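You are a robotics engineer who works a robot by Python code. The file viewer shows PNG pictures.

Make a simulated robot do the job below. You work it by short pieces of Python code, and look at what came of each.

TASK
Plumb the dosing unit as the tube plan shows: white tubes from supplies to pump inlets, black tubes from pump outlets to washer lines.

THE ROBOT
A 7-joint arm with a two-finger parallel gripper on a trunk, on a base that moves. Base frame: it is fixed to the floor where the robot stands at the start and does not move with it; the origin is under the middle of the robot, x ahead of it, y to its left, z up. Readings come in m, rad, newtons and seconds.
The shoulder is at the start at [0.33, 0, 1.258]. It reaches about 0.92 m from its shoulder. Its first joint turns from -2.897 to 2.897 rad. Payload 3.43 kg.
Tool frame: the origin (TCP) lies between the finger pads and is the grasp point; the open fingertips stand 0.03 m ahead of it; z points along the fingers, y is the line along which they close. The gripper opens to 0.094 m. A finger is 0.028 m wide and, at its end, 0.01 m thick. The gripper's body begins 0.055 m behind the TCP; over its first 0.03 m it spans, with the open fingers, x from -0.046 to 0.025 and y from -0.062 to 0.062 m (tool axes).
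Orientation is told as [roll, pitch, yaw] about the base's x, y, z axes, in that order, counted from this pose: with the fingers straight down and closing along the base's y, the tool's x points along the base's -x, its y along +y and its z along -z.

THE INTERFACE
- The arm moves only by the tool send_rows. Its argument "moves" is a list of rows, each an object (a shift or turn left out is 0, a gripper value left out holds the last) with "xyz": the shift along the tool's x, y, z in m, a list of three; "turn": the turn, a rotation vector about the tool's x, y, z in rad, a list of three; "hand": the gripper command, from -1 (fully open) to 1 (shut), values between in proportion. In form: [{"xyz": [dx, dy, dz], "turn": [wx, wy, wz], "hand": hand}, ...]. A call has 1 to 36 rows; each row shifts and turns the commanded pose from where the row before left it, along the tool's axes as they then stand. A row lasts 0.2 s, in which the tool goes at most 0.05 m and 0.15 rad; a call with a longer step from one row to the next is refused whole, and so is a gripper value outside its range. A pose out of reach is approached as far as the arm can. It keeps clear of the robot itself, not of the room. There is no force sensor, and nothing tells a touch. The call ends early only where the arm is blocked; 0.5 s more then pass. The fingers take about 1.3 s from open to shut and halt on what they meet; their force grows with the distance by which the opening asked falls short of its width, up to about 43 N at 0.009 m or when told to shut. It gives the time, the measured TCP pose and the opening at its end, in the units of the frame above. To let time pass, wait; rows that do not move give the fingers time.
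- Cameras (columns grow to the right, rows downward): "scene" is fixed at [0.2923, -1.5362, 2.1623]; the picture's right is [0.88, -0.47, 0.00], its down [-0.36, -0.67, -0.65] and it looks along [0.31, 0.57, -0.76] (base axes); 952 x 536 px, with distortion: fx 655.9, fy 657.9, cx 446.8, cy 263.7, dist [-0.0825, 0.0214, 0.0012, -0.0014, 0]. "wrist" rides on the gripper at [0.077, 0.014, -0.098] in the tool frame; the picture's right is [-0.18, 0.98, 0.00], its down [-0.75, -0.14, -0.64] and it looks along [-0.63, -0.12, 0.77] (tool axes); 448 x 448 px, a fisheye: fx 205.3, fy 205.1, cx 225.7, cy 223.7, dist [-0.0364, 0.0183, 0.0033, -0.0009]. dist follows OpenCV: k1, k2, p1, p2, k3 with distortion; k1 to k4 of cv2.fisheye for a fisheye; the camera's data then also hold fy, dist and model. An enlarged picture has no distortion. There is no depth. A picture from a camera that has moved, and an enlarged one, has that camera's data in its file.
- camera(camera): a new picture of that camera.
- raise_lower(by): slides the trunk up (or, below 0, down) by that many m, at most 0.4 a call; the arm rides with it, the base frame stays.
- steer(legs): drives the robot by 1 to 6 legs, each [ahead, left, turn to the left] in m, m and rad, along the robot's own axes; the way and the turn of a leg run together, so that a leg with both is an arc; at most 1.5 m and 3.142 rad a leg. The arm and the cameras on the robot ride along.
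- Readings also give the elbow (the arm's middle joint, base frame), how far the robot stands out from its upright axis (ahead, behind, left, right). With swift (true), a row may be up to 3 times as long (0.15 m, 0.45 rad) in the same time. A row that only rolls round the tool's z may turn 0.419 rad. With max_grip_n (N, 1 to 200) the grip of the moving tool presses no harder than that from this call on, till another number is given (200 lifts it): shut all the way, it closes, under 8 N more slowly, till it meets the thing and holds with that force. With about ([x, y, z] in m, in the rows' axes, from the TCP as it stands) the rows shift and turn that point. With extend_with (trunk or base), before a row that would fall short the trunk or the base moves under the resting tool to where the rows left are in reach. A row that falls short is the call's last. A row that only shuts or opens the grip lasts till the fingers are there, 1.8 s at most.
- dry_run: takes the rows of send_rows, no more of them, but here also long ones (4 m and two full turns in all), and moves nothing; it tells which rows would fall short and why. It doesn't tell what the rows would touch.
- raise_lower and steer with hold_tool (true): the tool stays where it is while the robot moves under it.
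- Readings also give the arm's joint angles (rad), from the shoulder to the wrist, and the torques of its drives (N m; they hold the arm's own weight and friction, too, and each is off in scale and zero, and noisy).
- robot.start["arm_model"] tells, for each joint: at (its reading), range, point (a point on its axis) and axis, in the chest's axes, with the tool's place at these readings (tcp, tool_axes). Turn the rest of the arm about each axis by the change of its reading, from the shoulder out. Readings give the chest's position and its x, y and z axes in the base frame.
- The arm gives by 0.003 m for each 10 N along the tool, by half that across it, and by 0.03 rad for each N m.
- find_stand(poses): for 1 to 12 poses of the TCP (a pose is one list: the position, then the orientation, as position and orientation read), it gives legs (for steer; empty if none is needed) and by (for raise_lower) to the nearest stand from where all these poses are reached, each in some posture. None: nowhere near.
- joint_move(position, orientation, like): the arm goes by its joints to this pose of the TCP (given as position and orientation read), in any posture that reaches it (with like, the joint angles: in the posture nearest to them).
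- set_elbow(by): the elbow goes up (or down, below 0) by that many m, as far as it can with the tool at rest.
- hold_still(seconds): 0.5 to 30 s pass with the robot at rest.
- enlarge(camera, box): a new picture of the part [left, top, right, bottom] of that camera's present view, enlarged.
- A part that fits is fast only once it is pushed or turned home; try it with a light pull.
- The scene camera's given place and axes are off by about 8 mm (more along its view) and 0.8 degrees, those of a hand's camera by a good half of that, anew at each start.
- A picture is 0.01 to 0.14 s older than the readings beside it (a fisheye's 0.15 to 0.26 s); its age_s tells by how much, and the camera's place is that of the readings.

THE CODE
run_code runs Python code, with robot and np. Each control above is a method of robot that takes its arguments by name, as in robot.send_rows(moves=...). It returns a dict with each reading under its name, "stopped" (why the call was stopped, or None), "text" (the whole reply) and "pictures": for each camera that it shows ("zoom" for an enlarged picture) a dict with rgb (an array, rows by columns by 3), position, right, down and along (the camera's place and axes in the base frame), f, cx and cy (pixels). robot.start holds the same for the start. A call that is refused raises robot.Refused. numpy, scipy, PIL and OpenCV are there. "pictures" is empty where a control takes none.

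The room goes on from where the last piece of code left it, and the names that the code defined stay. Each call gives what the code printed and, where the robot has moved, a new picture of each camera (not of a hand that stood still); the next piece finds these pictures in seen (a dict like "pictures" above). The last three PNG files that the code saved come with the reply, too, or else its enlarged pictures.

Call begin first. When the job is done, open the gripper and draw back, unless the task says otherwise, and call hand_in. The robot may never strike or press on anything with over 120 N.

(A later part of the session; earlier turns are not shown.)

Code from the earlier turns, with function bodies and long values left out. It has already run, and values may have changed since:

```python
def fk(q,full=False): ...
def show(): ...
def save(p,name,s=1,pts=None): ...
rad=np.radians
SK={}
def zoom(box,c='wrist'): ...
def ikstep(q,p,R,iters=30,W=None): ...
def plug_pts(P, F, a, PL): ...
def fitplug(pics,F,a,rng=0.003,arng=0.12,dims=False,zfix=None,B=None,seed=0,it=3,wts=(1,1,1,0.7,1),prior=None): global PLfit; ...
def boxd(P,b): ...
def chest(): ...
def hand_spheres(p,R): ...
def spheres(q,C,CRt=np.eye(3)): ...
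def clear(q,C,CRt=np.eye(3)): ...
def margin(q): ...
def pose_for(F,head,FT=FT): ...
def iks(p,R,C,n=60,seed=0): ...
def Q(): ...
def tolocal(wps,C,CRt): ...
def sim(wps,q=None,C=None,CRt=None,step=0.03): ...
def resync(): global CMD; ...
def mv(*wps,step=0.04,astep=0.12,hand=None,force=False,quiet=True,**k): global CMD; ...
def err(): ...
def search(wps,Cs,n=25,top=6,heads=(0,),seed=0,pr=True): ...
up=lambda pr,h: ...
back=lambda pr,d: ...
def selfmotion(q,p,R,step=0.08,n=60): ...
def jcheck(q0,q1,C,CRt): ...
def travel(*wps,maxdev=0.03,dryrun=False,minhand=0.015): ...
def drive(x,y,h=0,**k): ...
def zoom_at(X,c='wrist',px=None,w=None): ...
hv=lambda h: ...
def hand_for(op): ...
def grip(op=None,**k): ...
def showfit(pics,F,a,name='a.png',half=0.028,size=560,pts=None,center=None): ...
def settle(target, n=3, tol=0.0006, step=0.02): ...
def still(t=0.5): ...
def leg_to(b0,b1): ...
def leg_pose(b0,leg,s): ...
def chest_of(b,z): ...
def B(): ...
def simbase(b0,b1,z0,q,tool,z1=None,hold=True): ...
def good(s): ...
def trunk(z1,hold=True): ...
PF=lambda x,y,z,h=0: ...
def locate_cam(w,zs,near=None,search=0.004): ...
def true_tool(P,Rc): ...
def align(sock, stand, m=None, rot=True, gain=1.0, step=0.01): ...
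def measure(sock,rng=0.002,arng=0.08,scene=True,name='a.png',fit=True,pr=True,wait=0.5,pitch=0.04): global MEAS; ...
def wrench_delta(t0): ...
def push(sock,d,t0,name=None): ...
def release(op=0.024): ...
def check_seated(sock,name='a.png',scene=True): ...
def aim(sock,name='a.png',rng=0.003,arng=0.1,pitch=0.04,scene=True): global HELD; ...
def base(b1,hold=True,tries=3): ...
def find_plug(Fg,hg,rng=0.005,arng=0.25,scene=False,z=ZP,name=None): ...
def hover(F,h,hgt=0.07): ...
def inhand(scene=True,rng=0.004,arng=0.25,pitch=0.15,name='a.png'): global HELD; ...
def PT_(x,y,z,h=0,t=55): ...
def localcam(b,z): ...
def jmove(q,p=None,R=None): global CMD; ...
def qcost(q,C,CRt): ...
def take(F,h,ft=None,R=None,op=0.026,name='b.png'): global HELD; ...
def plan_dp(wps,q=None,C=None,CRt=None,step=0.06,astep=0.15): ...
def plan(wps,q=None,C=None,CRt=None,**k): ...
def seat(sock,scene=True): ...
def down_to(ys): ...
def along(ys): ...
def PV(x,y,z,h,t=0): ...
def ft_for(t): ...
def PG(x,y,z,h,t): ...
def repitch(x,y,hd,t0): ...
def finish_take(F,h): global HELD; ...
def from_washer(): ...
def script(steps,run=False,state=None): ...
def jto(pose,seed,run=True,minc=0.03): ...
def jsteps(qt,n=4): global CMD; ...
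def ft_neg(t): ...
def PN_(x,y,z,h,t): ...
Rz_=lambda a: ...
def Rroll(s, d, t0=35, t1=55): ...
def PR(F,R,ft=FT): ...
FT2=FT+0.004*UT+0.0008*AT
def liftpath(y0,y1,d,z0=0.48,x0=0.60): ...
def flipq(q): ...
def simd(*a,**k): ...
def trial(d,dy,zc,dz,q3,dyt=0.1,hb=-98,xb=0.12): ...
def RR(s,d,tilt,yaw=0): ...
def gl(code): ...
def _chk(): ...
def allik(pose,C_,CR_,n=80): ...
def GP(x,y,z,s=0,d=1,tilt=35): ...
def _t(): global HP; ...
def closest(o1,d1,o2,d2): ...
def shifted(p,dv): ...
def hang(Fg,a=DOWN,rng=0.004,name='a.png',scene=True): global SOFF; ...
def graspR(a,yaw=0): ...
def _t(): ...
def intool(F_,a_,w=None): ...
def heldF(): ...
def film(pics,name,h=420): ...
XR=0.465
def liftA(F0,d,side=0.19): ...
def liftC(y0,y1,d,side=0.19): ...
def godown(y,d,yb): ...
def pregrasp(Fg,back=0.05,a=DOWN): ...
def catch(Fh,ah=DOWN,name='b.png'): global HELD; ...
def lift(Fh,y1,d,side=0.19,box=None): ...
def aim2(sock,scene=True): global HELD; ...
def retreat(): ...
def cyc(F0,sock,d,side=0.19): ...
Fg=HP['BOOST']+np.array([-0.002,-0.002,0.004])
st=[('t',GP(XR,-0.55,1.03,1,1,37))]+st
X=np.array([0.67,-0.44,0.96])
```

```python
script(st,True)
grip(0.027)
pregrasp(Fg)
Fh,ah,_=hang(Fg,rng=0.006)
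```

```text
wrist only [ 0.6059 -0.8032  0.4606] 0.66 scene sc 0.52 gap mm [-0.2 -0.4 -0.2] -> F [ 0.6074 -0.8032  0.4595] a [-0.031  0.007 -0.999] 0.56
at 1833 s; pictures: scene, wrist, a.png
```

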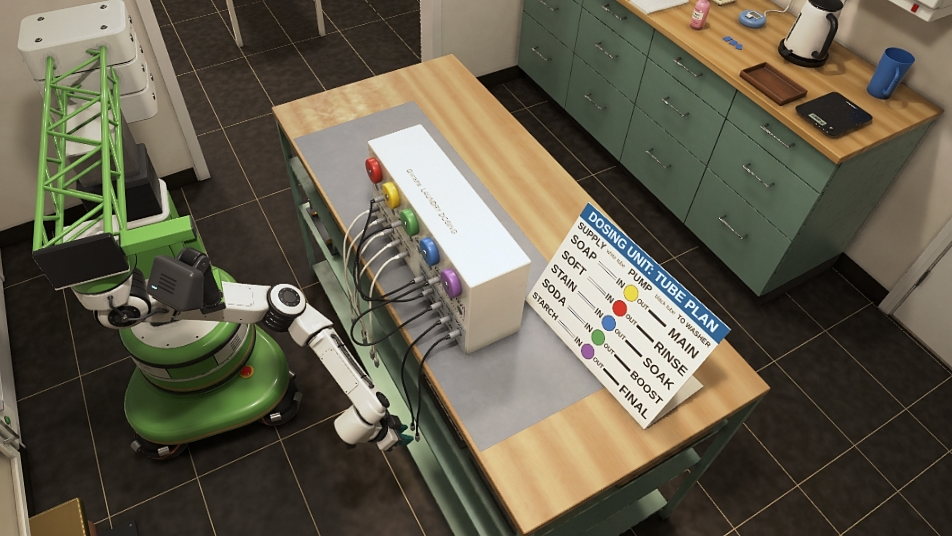

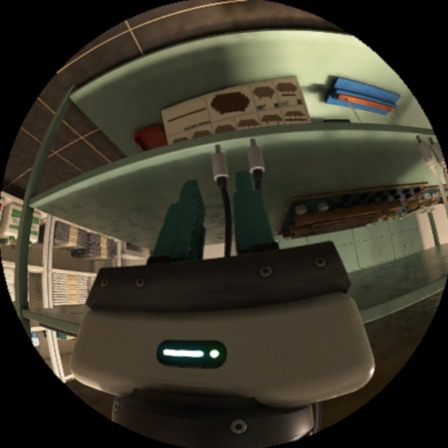

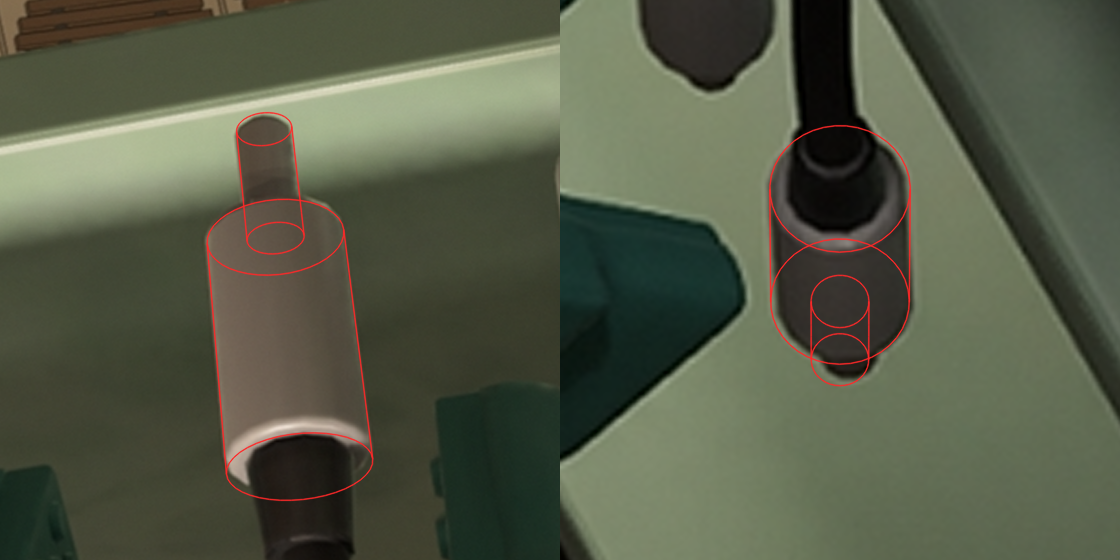

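```python
catch(Fh+[0,0,0.001])
y1=SK['green_out'][1]
lift(Fh,y1,1); show()
```

```text
in tool before closing [ 5.8 -0.6 44.2] [0.611 0.    0.791] 0.61
opening 0.0126
t 1856.0 p [0.5623, -0.6046, 1.0456] o [0.004, 0.959, -3.138] open 0.0126 
 q [-2.354, 1.381, 1.686, 2.176, -0.389, -1.557, 1.595] elbow [0.3849, -0.2769, 1.2201] base [0.1154, -0.1379, -1.712] chest [0.0732, -0.4634, 1.2934]
at 1856 s; pictures: scene, wrist, a.png
```

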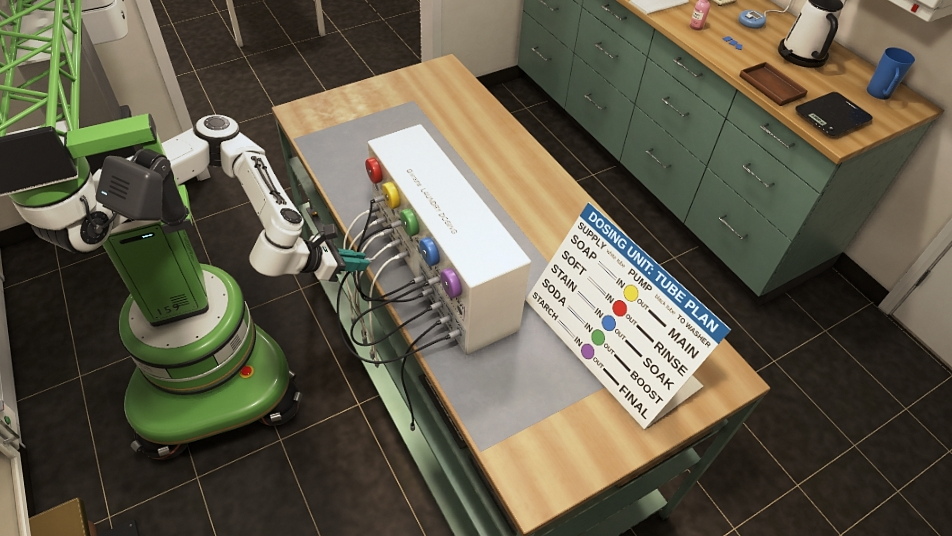

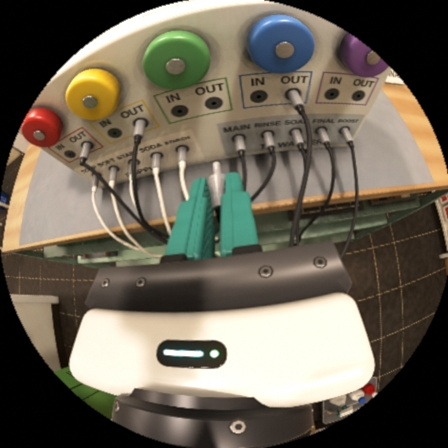

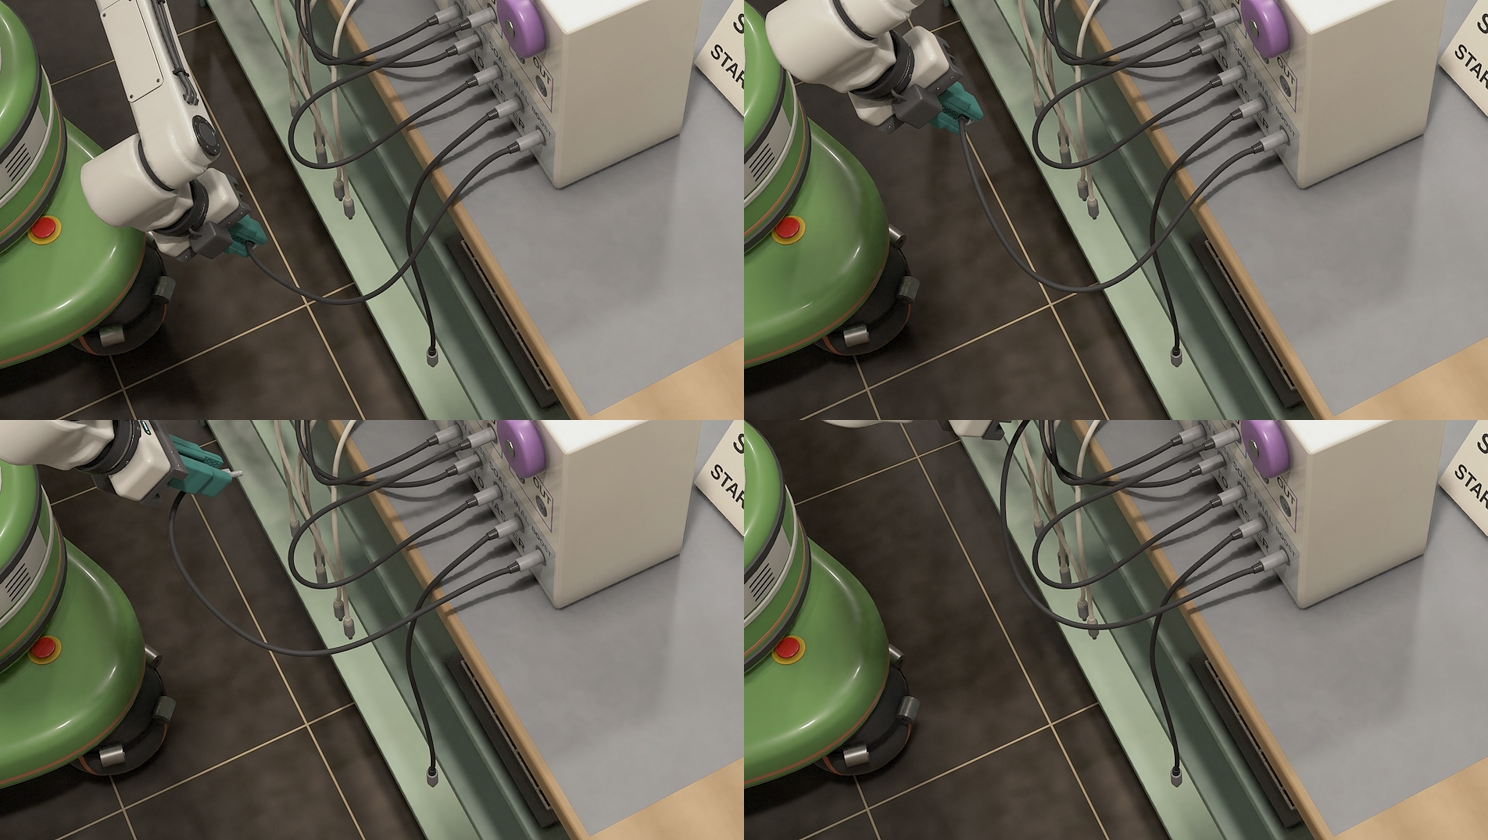

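```python
aim2('green_out')
```

```text
rings 9 0.28 corr [-0.2  1.1  1. ] | tip-sock [-28.05   0.78   2.28] axis [1.    0.012 0.004] sc 0.46 | held [ 6.9 -0.1 42.7] [ 0.577 -0.009  0.817]
rings 10 0.55 corr [-0.5 -0.1  0. ] | tip-sock [-18.16  -0.04  -0.09] axis [ 1.     0.005 -0.016] sc 0.5 | held [ 6.9 -0.  42.7] [ 0.561 -0.012  0.828]
rings 10 0.27 corr [-1.   0.2  1. ] | tip-sock [-12.28   0.04  -0.06] axis [ 1.    -0.003 -0.005] sc 0.51 | held [ 7.  -0.  42.5] [ 0.56  -0.012  0.829]
rings 8 0.33 corr [-0.2  0.7 -0.5] | tip-sock [-5.6  -0.32 -0.23] axis [ 1.    -0.003 -0.005] sc 0.53 | held [ 7.   0.  42.6] [ 0.56  -0.012  0.828]
HELD [ 6.9 -0.  42.6] [ 0.561 -0.012  0.828] corner behind front mm 5.3
at 1862 s; pictures: scene, wrist, a.png
```

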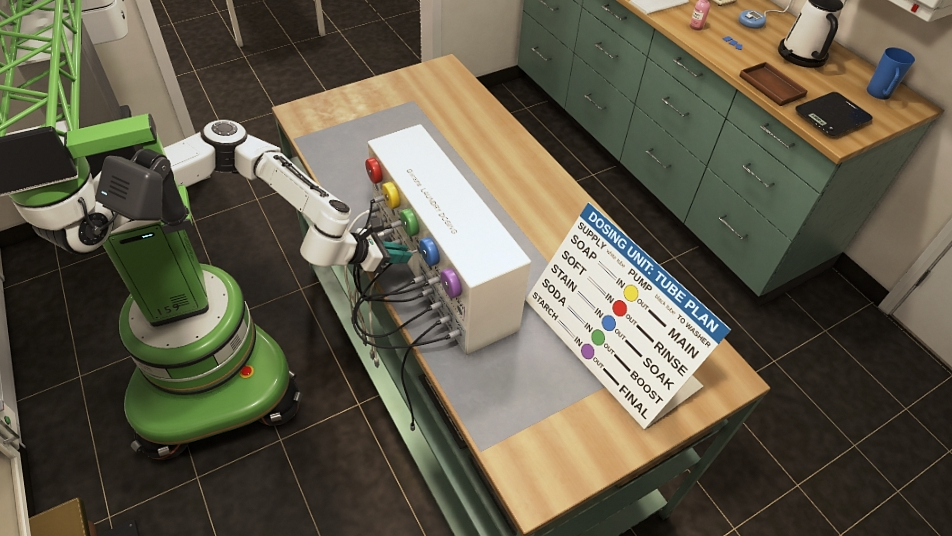

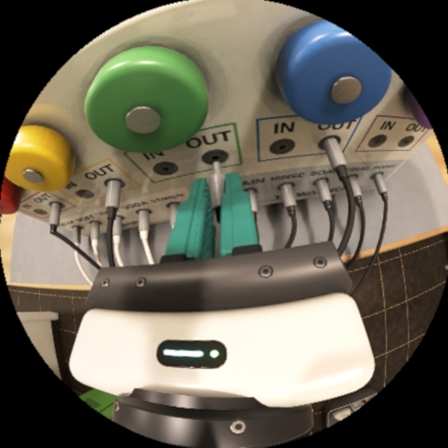

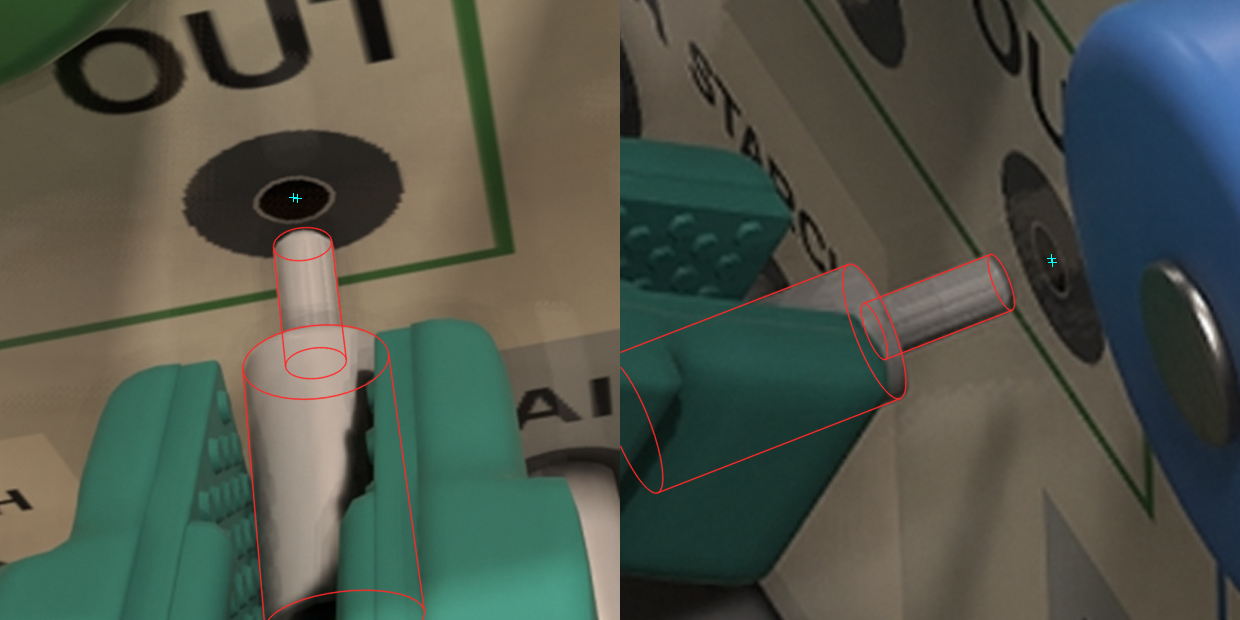

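```python
seat('green_out'); retreat(); still(0.5)
save(zoom([320,220,470,440],'scene'),'a.png',1)
Fg=HP['FINAL']+np.array([-0.002,-0.002,0.005])
st=godown(Fg[1],1,-0.14)[1:]
_=script(st+cyc(Fg,'purple_out',1,0.17))
```

```text
aimed [-1.93  0.48 -0.03] [ 1.    -0.003  0.003] 0
-0.5/1N 1.1/1N 1.4/4N 3.8/4N 7.4/6N 8.0/10N 8.5/11N 9.7/16N 13.4/11N 13.6/16N 13.6/-1N 13.5/-5N
depth 13.6, after pull 13.5 OK side [ 0.  -0.1]
green_out rings 9 body front - socket, mm [ 0.11  0.03 -0.24] axis [ 1.    -0.002  0.014] 0.63
t  {'ok': True, 'margin': 0.289, 'arm': 0.221, 'hand': 0.18, 'jump': 0, 'q': array([-1.82,  1.29,  1.87,  1.75, -0.75, -1.44, -1.82])}
Z  {'ok': True, 'margin': 0.568, 'arm': 0.15, 'hand': 0.156, 'jump': 0.0, 'bx': (np.float64(0.12), np.float64(0.12)), 'q': array([-1.82,  1.29,  1.87,  1.75, -0.75, -1.44, -1.82])}
t  {'ok': True, 'margin': 0.587, 'arm': 0.136, 'hand': 0.115, 'jump': 0, 'q': array([-1.87,  1.02,  1.77,  1.56, -0.39, -1.39, -1.62])}
m  {'ok': np.True_, 'margin': 0.617, 'arm': 0.048, 'hand': 0.026, 'jump': 0.15, 'q': array([-1.73,  0.97,  1.68,  1.04, -0.42, -1.03, -1.45])}
t  {'ok': True, 'margin': 0.432, 'arm': 0.048, 'hand': 0.026, 'jump': 0, 'q': array([-2.32,  1.35,  1.95,  2.13, -0.68, -1.42, -0.13])}
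Z  {'ok': True, 'margin': 0.432, 'arm': 0.167, 'hand': 0.148, 'jump': 0.0, 'bx': (np.float64(0.12), np.float64(0.12)), 'q': array([-2.32,  1.35,  1.95,  2.13, -0.68, -1.42, -0.13])}
t  {'ok': True, 'margin': 0.248, 'arm': 0.228, 'hand': 0.166, 'jump': 0, 'q': array([-1.78,  1.39,  1.64,  1.75, -0.43, -1.65,  1.47])}
m  {'ok': np.True_, 'margin': 0.354, 'arm': 0.1, 'hand': 0.041, 'jump': 0.1, 'q': array([-1.74,  1.37,  1.61,  1.31, -0.42, -1.29,  1.66])}
at 1884 s; pictures: scene, wrist, b.png, a.png
```

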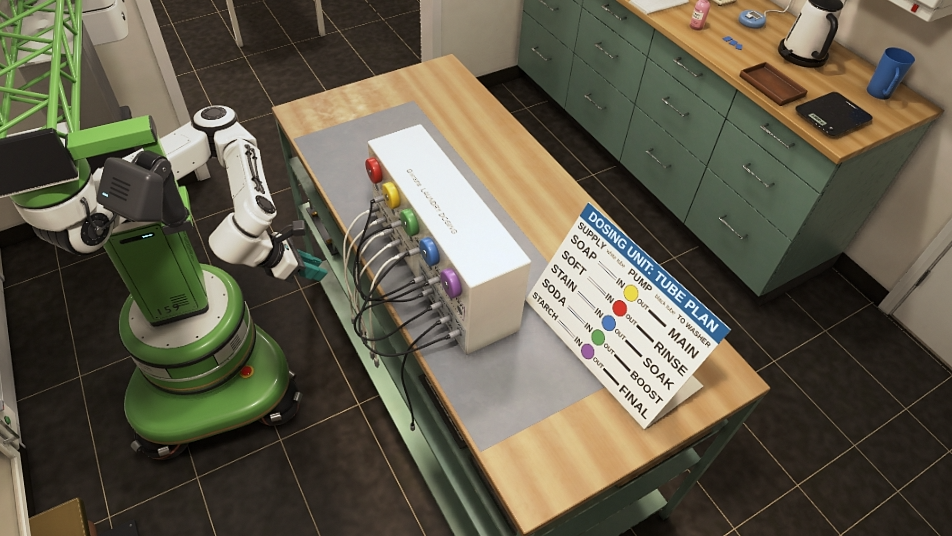

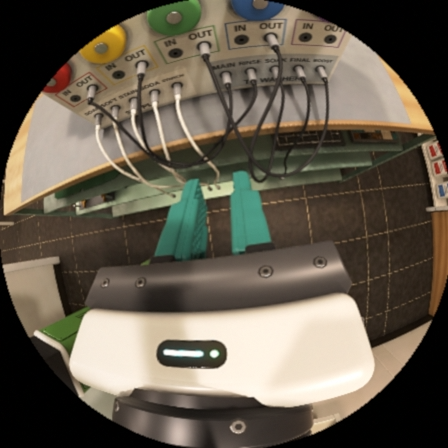

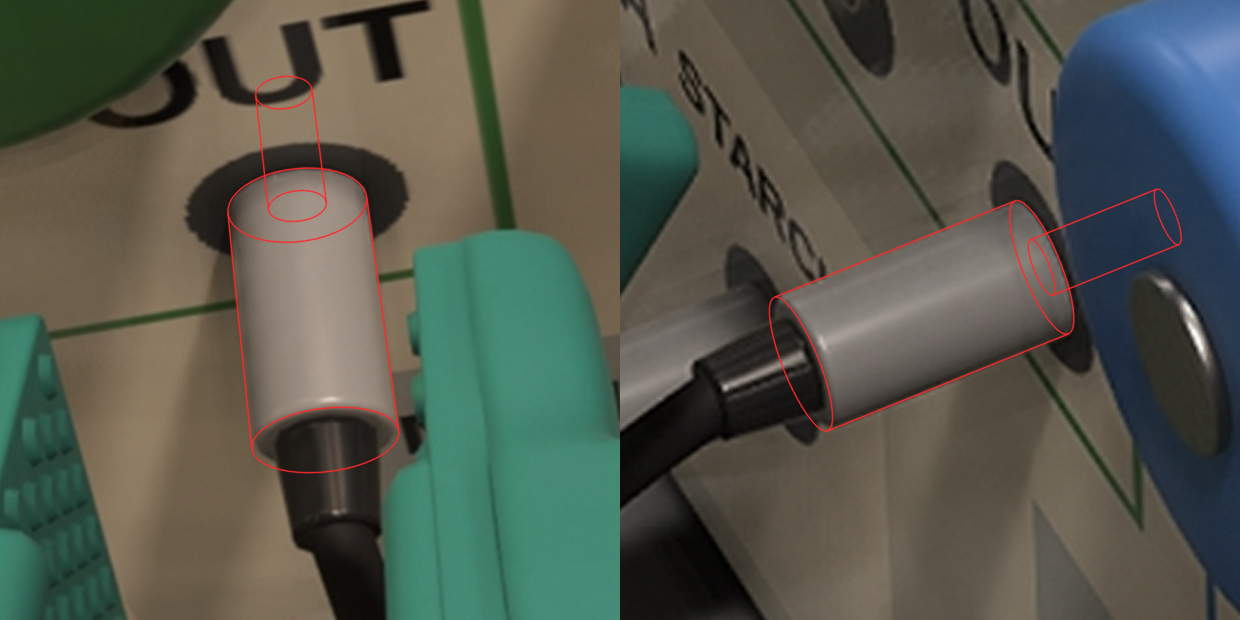

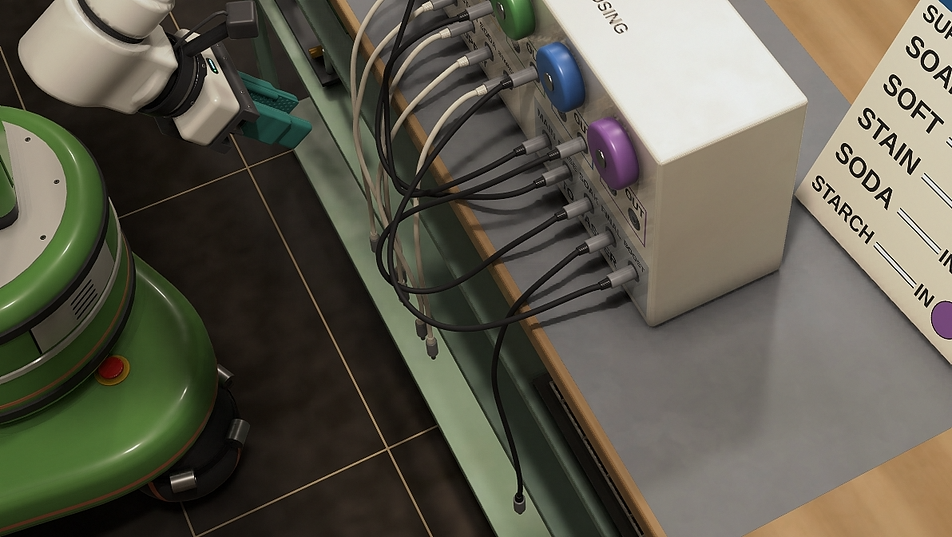

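```python
script(st,True)
grip(0.027)
pregrasp(Fg)
Fh,ah,_=hang(Fg,rng=0.006)
```

```text
wrist only [ 0.6106 -0.766   0.4559] 0.67 scene sc 0.53 gap mm [0.4 0.8 0.4] -> F [ 0.6109 -0.766   0.4567] a [-0.008  0.056 -0.998] 0.6
at 1897 s; pictures: scene, wrist, a.png
```

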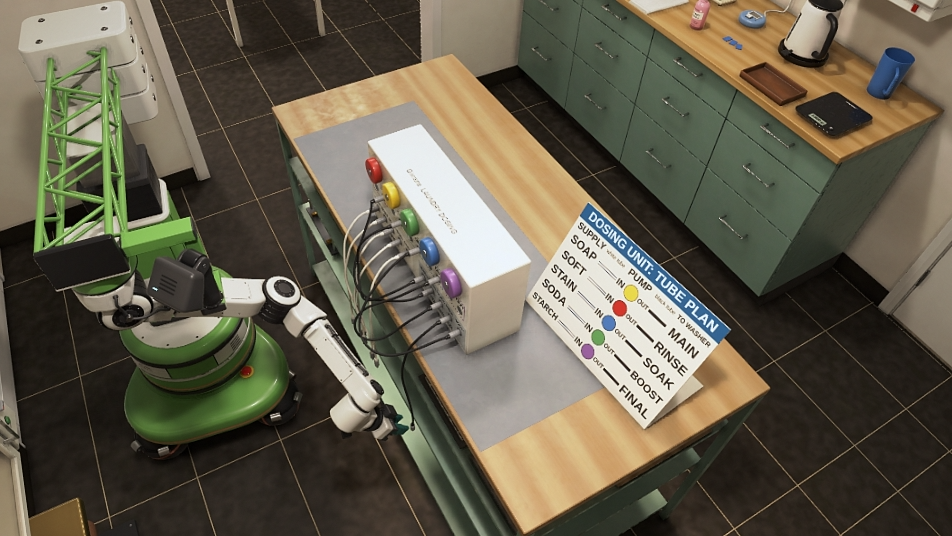

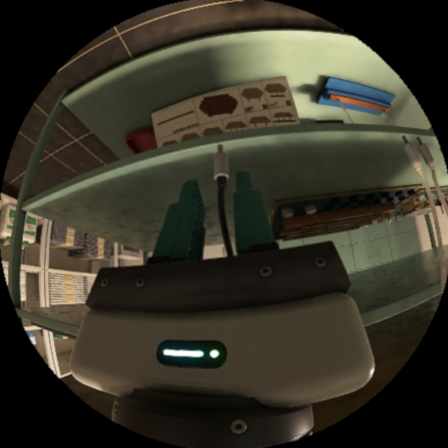

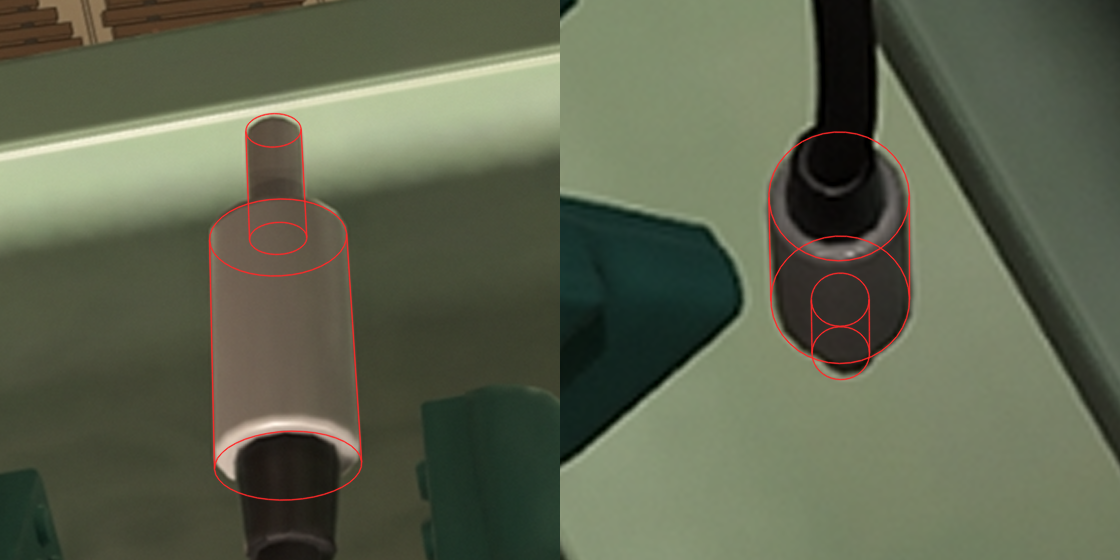

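```python
def liftC(y0,y1,d,side=0.19):
    ya=y0+d*side
    if d*(y1-ya)>-0.1:
        W=[([XR+0.005,ya,0.91],0.75,33),([XR+0.015,ya,0.97],1,38),([0.52,(ya+y1)/2,1.02],1,46),([0.60,y1,1.025],1,55)]
    else:
        W=[([XR+0.005,ya,0.91],0.75,33),([XR+0.015,ya-0.03*d,0.98],1,38),([0.51,ya+0.7*(y1-ya),1.03],1,44),([0.60,y1,1.03],1,55)]
    return [PR(F_,RR(s,d,t),FT2) for F_,s,t in W]
catch(Fh+[0,-0.0005,0.001])
y1=SK['purple_out'][1]
lift(Fh,y1,1,0.17); show()
```

```text
in tool before closing [ 5.9 -2.1 46. ] [0.565 0.058 0.823] 0.6
opening 0.0128
t 1919.5 p [0.5629, -0.8031, 1.0503] o [0.003, 0.958, -3.14] open 0.0128 
 q [-1.772, 1.388, 1.632, 1.756, -0.426, -1.663, 1.471] elbow [0.4357, -0.4807, 1.2352] base [0.1154, -0.1379, -1.712] chest [0.072, -0.4637, 1.3056]
at 1920 s; pictures: scene, wrist, a.png
```

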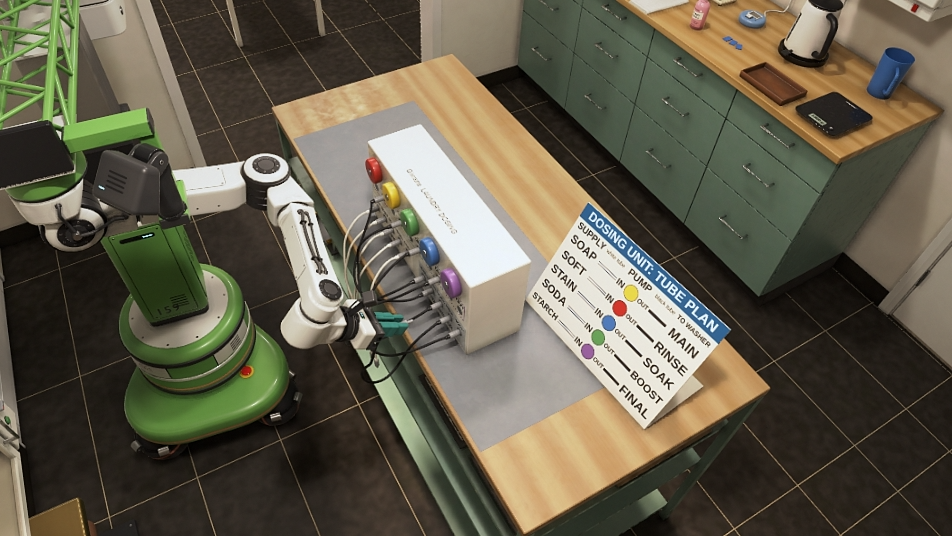

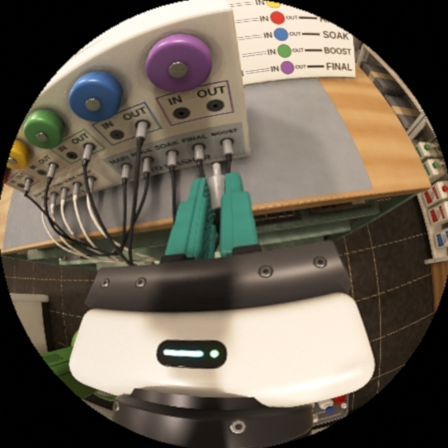

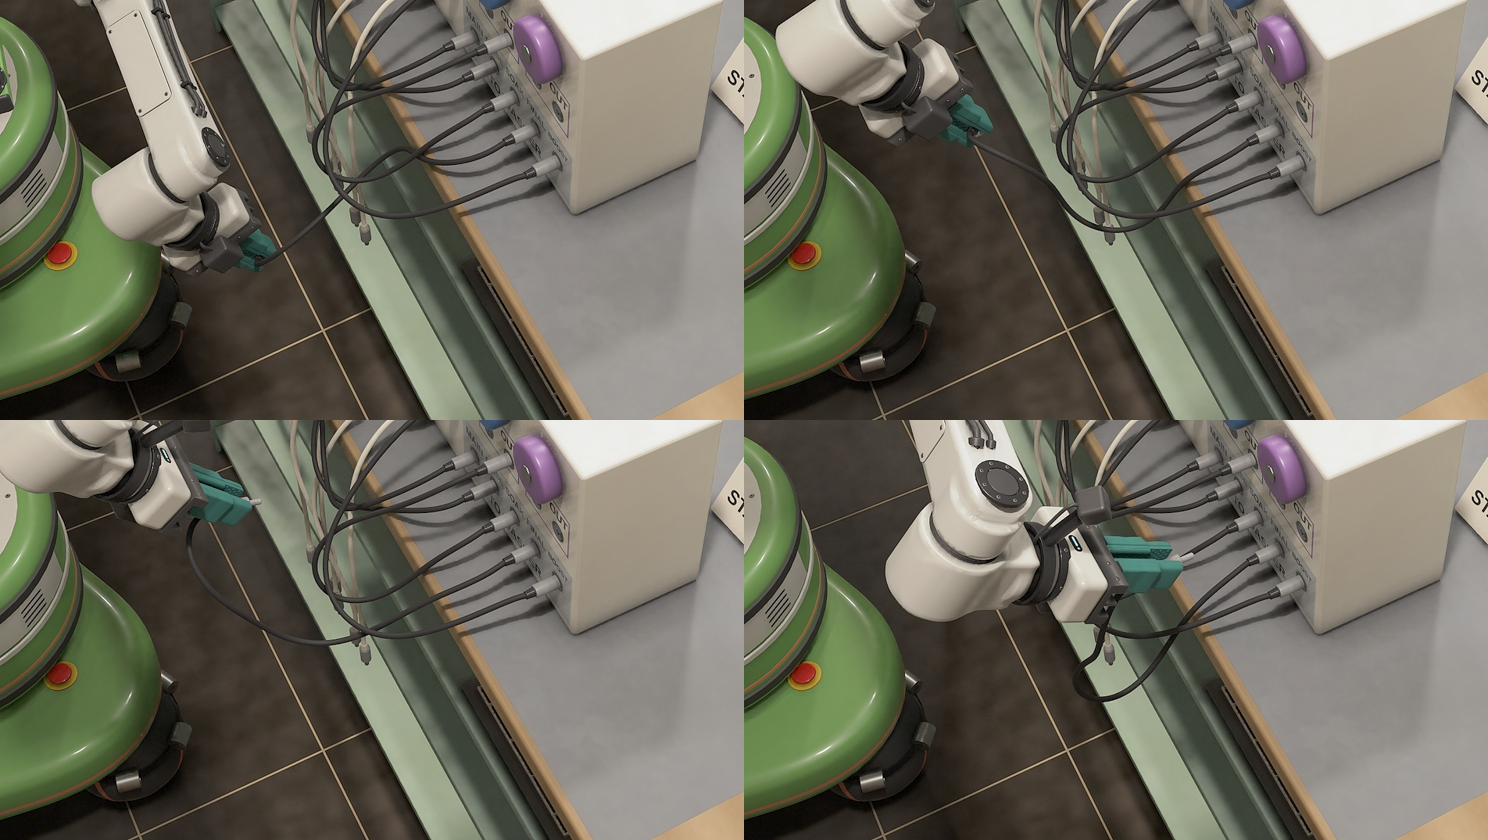

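```python
aim2('purple_out')
save(zoom([340,270,470,400],'scene'),'b.png',1)
```

```text
rings 6 0.23 corr [-1.1  2.1  0.2] | tip-sock [-28.58   1.94   0.78] axis [ 1.     0.01  -0.017] sc 0.56 | held [ 6.1 -0.2 41.8] [ 0.559 -0.009  0.829]
rings 6 0.23 corr [-0.6  1.8  0.4] | tip-sock [-18.67   0.29   1.02] axis [ 1.     0.006 -0.014] sc 0.5 | held [ 6.4 -0.1 41.1] [ 0.547 -0.012  0.837]
rings 6 0.25 corr [-1.1  1.6  0.6] | tip-sock [-12.23  -0.1   -0.57] axis [ 1.    -0.     0.001] sc 0.49 | held [ 6.5 -0.  40.8] [ 0.549 -0.015  0.836]
rings 5 0.32 corr [-0.2  1.6  0.9] | tip-sock [-6.15 -0.6   0.95] axis [ 1.    -0.007  0.006] sc 0.53 | held [ 6.6  0.1 40.5] [ 0.553 -0.008  0.833]
HELD [ 6.5 -0.1 40.9] [ 0.551 -0.011  0.834] corner behind front mm 3.7
at 1926 s; pictures: scene, wrist, a.png, b.png
```

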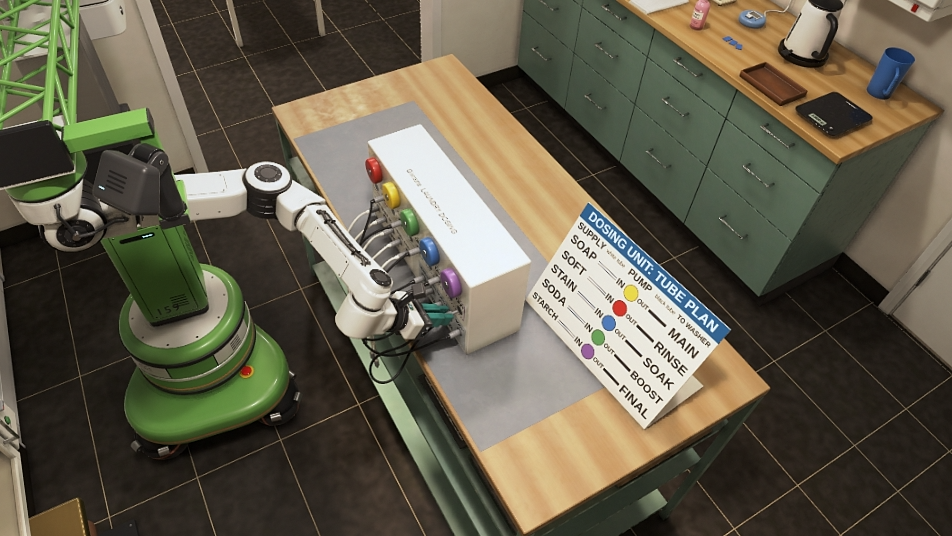

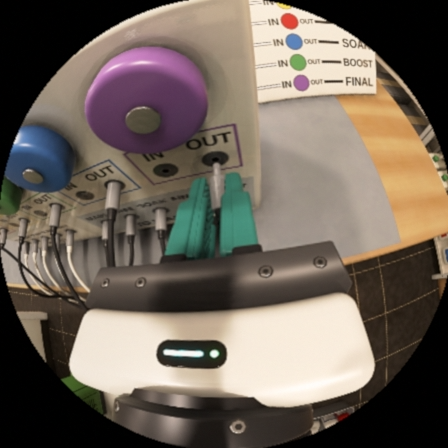

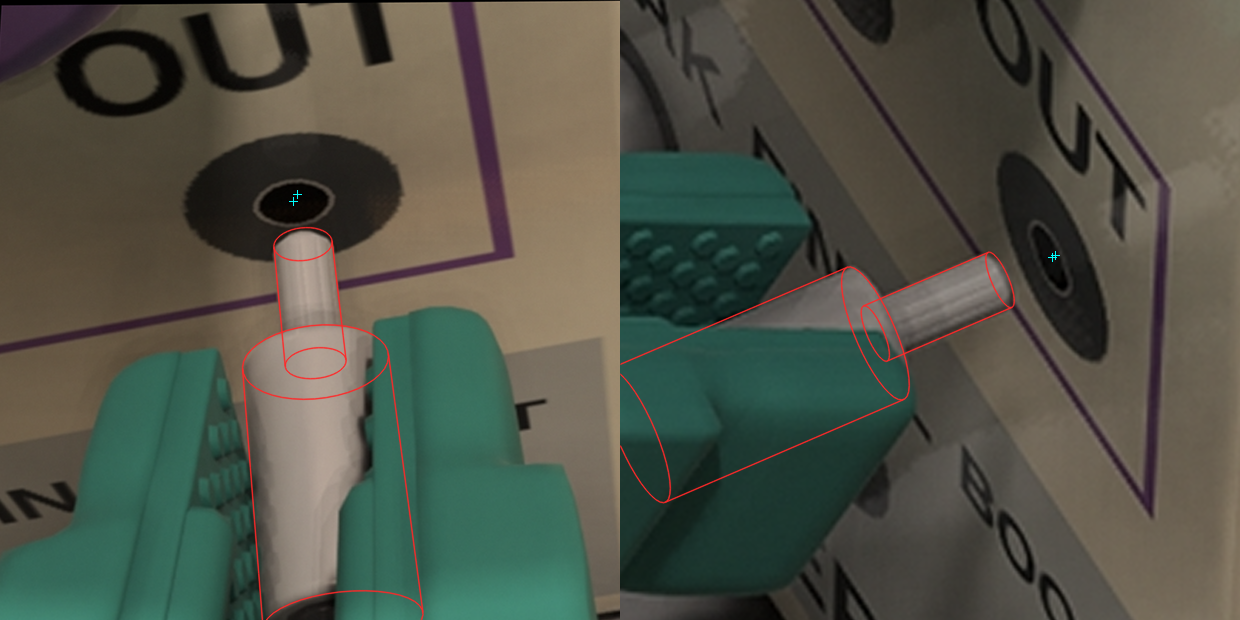

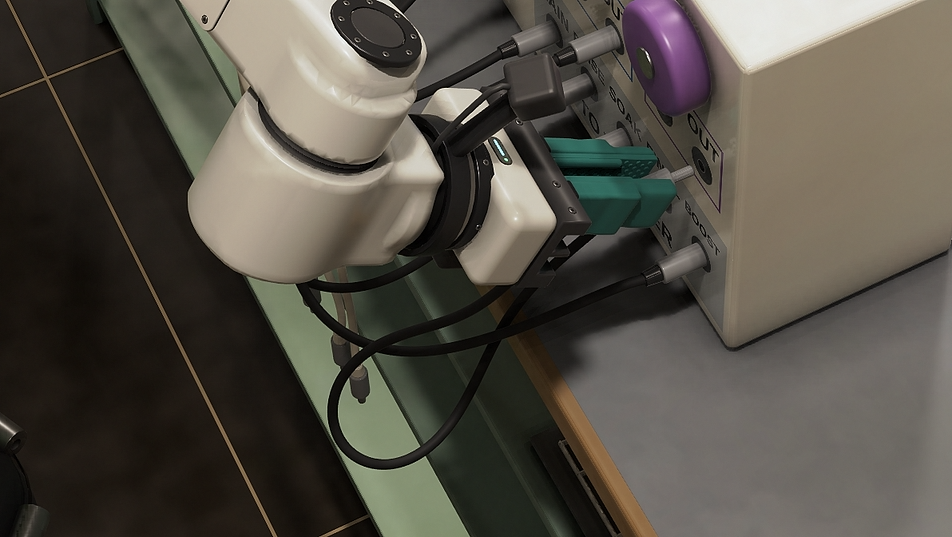

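```python
seat('purple_out'); retreat(); still(0.5)
save(zoom([320,180,480,400],'scene'),'a.png',1)
```

```text
aimed [-2.17  0.06 -0.1 ] [ 1.     0.004 -0.002] 0
-0.1/1N 2.1/2N 4.3/7N 7.6/8N 8.2/11N 8.5/12N 9.4/17N 13.1/12N 13.5/17N 13.5/18N 13.5/-1N 13.5/-4N
depth 13.5, after pull 13.5 OK side [-0.1  0.2]
purple_out rings 3 body front - socket, mm [ 0.06 -0.07  0.14] axis [ 1.    -0.003  0.006] 0.63
at 1949 s; pictures: scene, wrist, b.png, a.png
```

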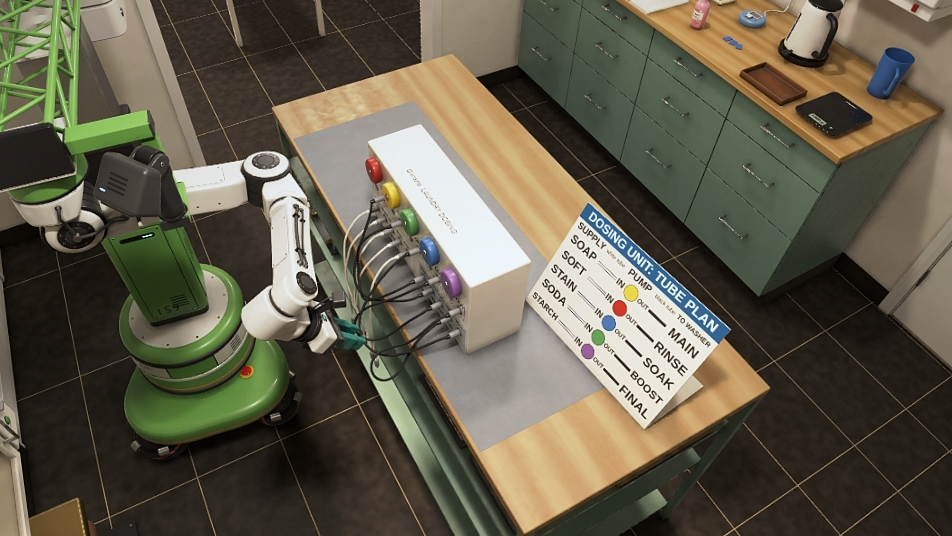

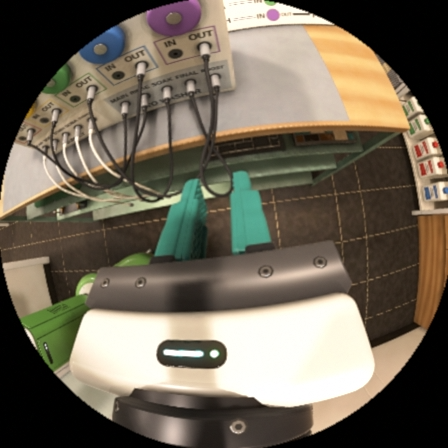

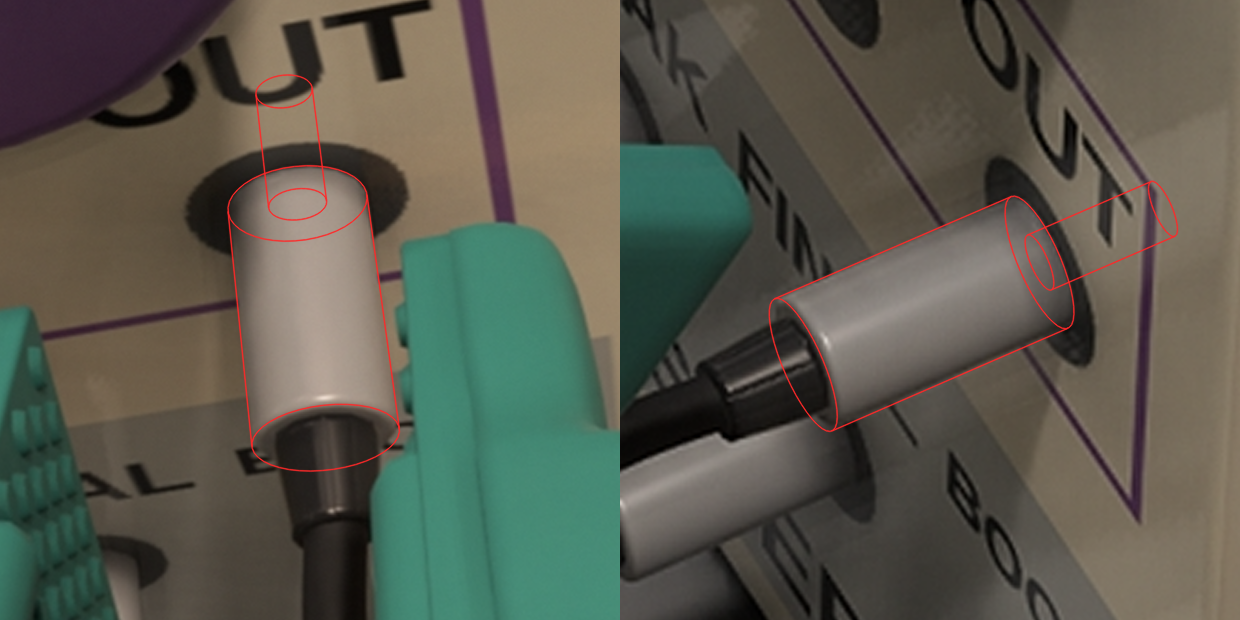

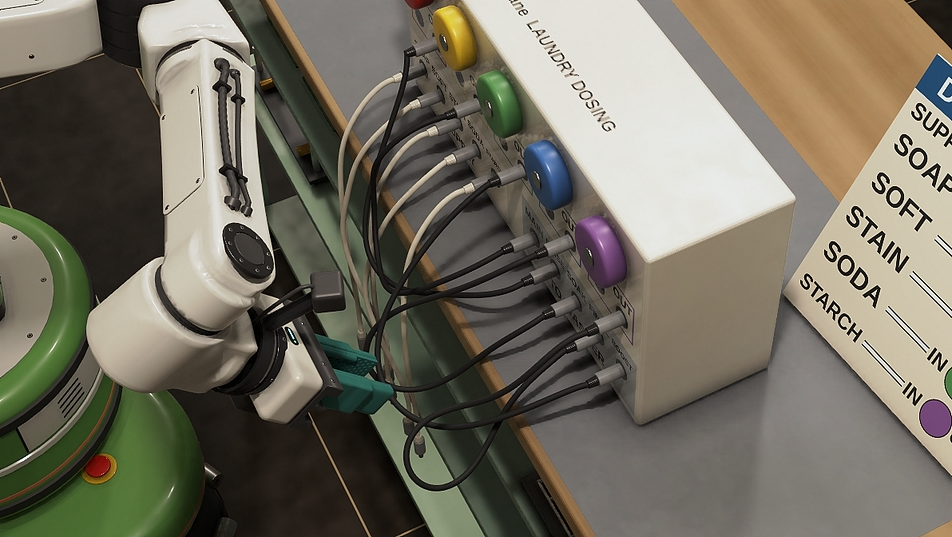

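```python
def trial2(y0,y1,dy,zc,zc2,hb=-98,xb=0.12,ride=0.0,side=0.19):
    b=np.array([xb,y0+dy,rad(hb)]); C_,CR_=chest_of(b,zc)
    F0=[0.605,y0,0.46]; P0=GP(*F0); p,R=CR_.T@(P0[0]-C_),CR_.T@P0[1]
    q,e=ikstep(np.array([-1.76,1.15,2.15,1.46,2.62,1.21,1.21]),p,R,60)
    print('---',y0,y1,dy,zc,zc2,hb,xb,ride,np.round(q,2),round(float(e),4))
    steps=[('t',*liftA(F0,-1,side)),('Z',zc2)]
    if ride: steps+=[('b',[xb,y0+dy-ride,rad(hb)])]
    WC=liftC(y0,y1,-1,side)
    steps+=[('t',WC[0]),('t',WC[1]),('t',*WC[2:]),('m',GP(0.726,y1,0.9965,1,1,55))]
    try: script(steps,state=(b,zc,q,P0))
    except Exception as e: print('ERR',e)
trial2(-0.545,-0.76,0.6,1.05,1.33)
trial2(-0.545,-0.76,0.6,1.05,1.33,-108,0.16)
trial2(-0.545,-0.76,0.52,1.05,1.33,-108,0.16)
```

```text
--- -0.545 -0.76 0.6 1.05 1.33 -98 0.12 0.0 [-1.81  1.06  2.21  1.34  2.77  1.04  1.14] 0.0
t  {'ok': True, 'margin': 0.145, 'arm': 0.084, 'hand': 0.03, 'jump': 0, 'q': array([-1.44,  1.27,  1.9 ,  1.64,  2.35,  1.51, -0.52])}
Z  {'ok': True, 'margin': 0.494, 'arm': 0.168, 'hand': 0.148, 'jump': 0.0, 'bx': (np.float64(0.12), np.float64(0.12)), 'q': array([-1.44,  1.27,  1.9 ,  1.64,  2.35,  1.51, -0.52])}
t  {'ok': True, 'margin': 0.433, 'arm': 0.251, 'hand': 0.221, 'jump': 0, 'q': array([-1.41,  1.26,  1.94,  1.64,  2.43,  1.54, -1.36])}
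t  {'ok': True, 'margin': 0.334, 'arm': 0.253, 'hand': 0.225, 'jump': 0, 'q': array([-1.42,  1.29,  1.87,  1.71,  2.47,  1.67, -2.12])}
t  {'ok': True, 'margin': 0.206, 'arm': 0.228, 'hand': 0.166, 'jump': 0, 'q': array([-1.36,  1.36,  1.91,  1.4 ,  2.66,  1.55, -2.01])}
m  {'ok': np.True_, 'margin': 0.206, 'arm': 0.1, 'hand': 0.041, 'jump': 0.16, 'q': array([-1.24,  1.32,  1.96,  0.82,  2.57,  1.12, -1.83])}
--- -0.545 -0.76 0.6 1.05 1.33 -108 0.16 0.0 [-1.92  1.08  2.21  1.26  2.71  0.99  1.15] 0.0
t  {'ok': True, 'margin': 0.172, 'arm': 0.084, 'hand': 0.03, 'jump': 0, 'q': array([-1.57,  1.32,  1.93,  1.56,  2.29,  1.44, -0.51])}
Z  {'ok': True, 'margin': 0.568, 'arm': 0.189, 'hand': 0.148, 'jump': 0.0, 'bx': (np.float64(0.16), np.float64(0.16)), 'q': array([-1.57,  1.32,  1.93,  1.56,  2.29,  1.44, -0.51])}
t  {'ok': True, 'margin': 0.5, 'arm': 0.272, 'hand': 0.221, 'jump': 0, 'q': array([-1.55,  1.32,  1.99,  1.56,  2.36,  1.46, -1.37])}
t  {'ok': True, 'margin': 0.398, 'arm': 0.274, 'hand': 0.225, 'jump': 0, 'q': array([-1.57,  1.33,  1.88,  1.63,  2.43,  1.61, -2.11])}
t  {'ok': True, 'margin': 0.247, 'arm': 0.228, 'hand': 0.166, 'jump': 0, 'q': array([-1.49,  1.38,  1.94,  1.3 ,  2.62,  1.48, -2.  ])}
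m  {'ok': np.True_, 'margin': 0.247, 'arm': 0.1, 'hand': 0.041, 'jump': 0.27, 'q': array([-1.28,  1.3 ,  1.99,  0.54,  2.45,  0.99, -1.74])}
--- -0.545 -0.76 0.52 1.05 1.33 -108 0.16 0.0 [-2.14  1.11  2.3   1.42  2.82  0.97  1.13] 0.0
t  {'ok': True, 'margin': 0.062, 'arm': 0.084, 'hand': 0.03, 'jump': 0, 'q': array([-1.82,  1.22,  1.92,  1.82,  2.45,  1.56, -0.48])}
Z  {'ok': True, 'margin': 0.416, 'arm': 0.167, 'hand': 0.148, 'jump': 0.0, 'bx': (np.float64(0.16), np.float64(0.16)), 'q': array([-1.82,  1.22,  1.92,  1.82,  2.45,  1.56, -0.48])}
t  {'ok': True, 'margin': 0.44, 'arm': 0.249, 'hand': 0.221, 'jump': 0, 'q': array([-1.75,  1.37,  2.09,  1.84,  2.42,  1.47, -1.45])}
t  {'ok': True, 'margin': 0.413, 'arm': 0.253, 'hand': 0.225, 'jump': 0, 'q': array([-1.75,  1.43,  2.03,  1.91,  2.42,  1.59, -2.24])}
t  {'ok': True, 'margin': 0.284, 'arm': 0.228, 'hand': 0.166, 'jump': 0, 'q': array([-1.69,  1.51,  2.11,  1.63,  2.58,  1.49, -2.17])}
m  {'ok': np.True_, 'margin': 0.282, 'arm': 0.1, 'hand': 0.041, 'jump': 0.13, 'q': array([-1.62,  1.44,  2.15,  1.13,  2.54,  1.12, -1.99])}
at 1949 s; pictures: none, as the robot has not moved
```

```python
st=[('t',GP(XR,-0.76,1.03,1,1,36)),('r',[0.12,0.07,rad(-98)]),('t',GP(0.45,-0.55,0.97,1,1,34))]
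script(st,True); show()
def flipplan(pose,seed):
    C_,CR_=chest(); p,R=CR_.T@(pose[0]-C_),CR_.T@pose[1]
    q,e=ikstep(np.array(seed,float),p,R,60); print(np.round(q,2),e)
    for s in np.linspace(0,1,9):
        qq=Q()+(q-Q())*s; pp,RR_=fk(qq); S_=spheres(qq,C_,CR_)
        print(round(s,2),np.round(C_+CR_@pp,3),np.round(CR_@RR_[:,2],2),np.round(clear(qq,C_,CR_),3))
    return q
qf=flipplan(GP(0.45,-0.55,0.84,0,1,28),[-1.7,1.15,2.0,1.8,2.4,1.45,1.1])
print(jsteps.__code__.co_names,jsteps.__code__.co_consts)
```

```text
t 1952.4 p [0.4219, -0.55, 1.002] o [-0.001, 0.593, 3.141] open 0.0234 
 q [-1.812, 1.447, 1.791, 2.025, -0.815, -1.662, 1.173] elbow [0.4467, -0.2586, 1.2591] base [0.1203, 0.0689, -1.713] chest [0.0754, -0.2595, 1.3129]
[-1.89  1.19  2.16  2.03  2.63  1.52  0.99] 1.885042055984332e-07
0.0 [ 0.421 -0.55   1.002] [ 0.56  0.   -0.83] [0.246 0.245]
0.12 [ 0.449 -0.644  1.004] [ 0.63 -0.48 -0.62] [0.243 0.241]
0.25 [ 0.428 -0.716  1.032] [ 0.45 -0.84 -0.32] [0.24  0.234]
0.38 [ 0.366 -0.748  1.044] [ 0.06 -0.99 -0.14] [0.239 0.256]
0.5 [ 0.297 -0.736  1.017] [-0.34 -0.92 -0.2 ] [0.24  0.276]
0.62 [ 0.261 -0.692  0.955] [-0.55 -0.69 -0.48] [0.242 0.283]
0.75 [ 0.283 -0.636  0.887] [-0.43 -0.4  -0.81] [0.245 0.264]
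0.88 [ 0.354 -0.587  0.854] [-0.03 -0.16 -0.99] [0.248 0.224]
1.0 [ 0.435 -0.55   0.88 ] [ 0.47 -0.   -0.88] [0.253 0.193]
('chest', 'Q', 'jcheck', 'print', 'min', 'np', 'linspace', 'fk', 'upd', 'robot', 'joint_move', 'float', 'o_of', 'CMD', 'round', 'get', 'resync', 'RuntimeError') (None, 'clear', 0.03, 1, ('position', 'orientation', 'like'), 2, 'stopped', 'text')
at 1952 s; pictures: scene, wrist
```

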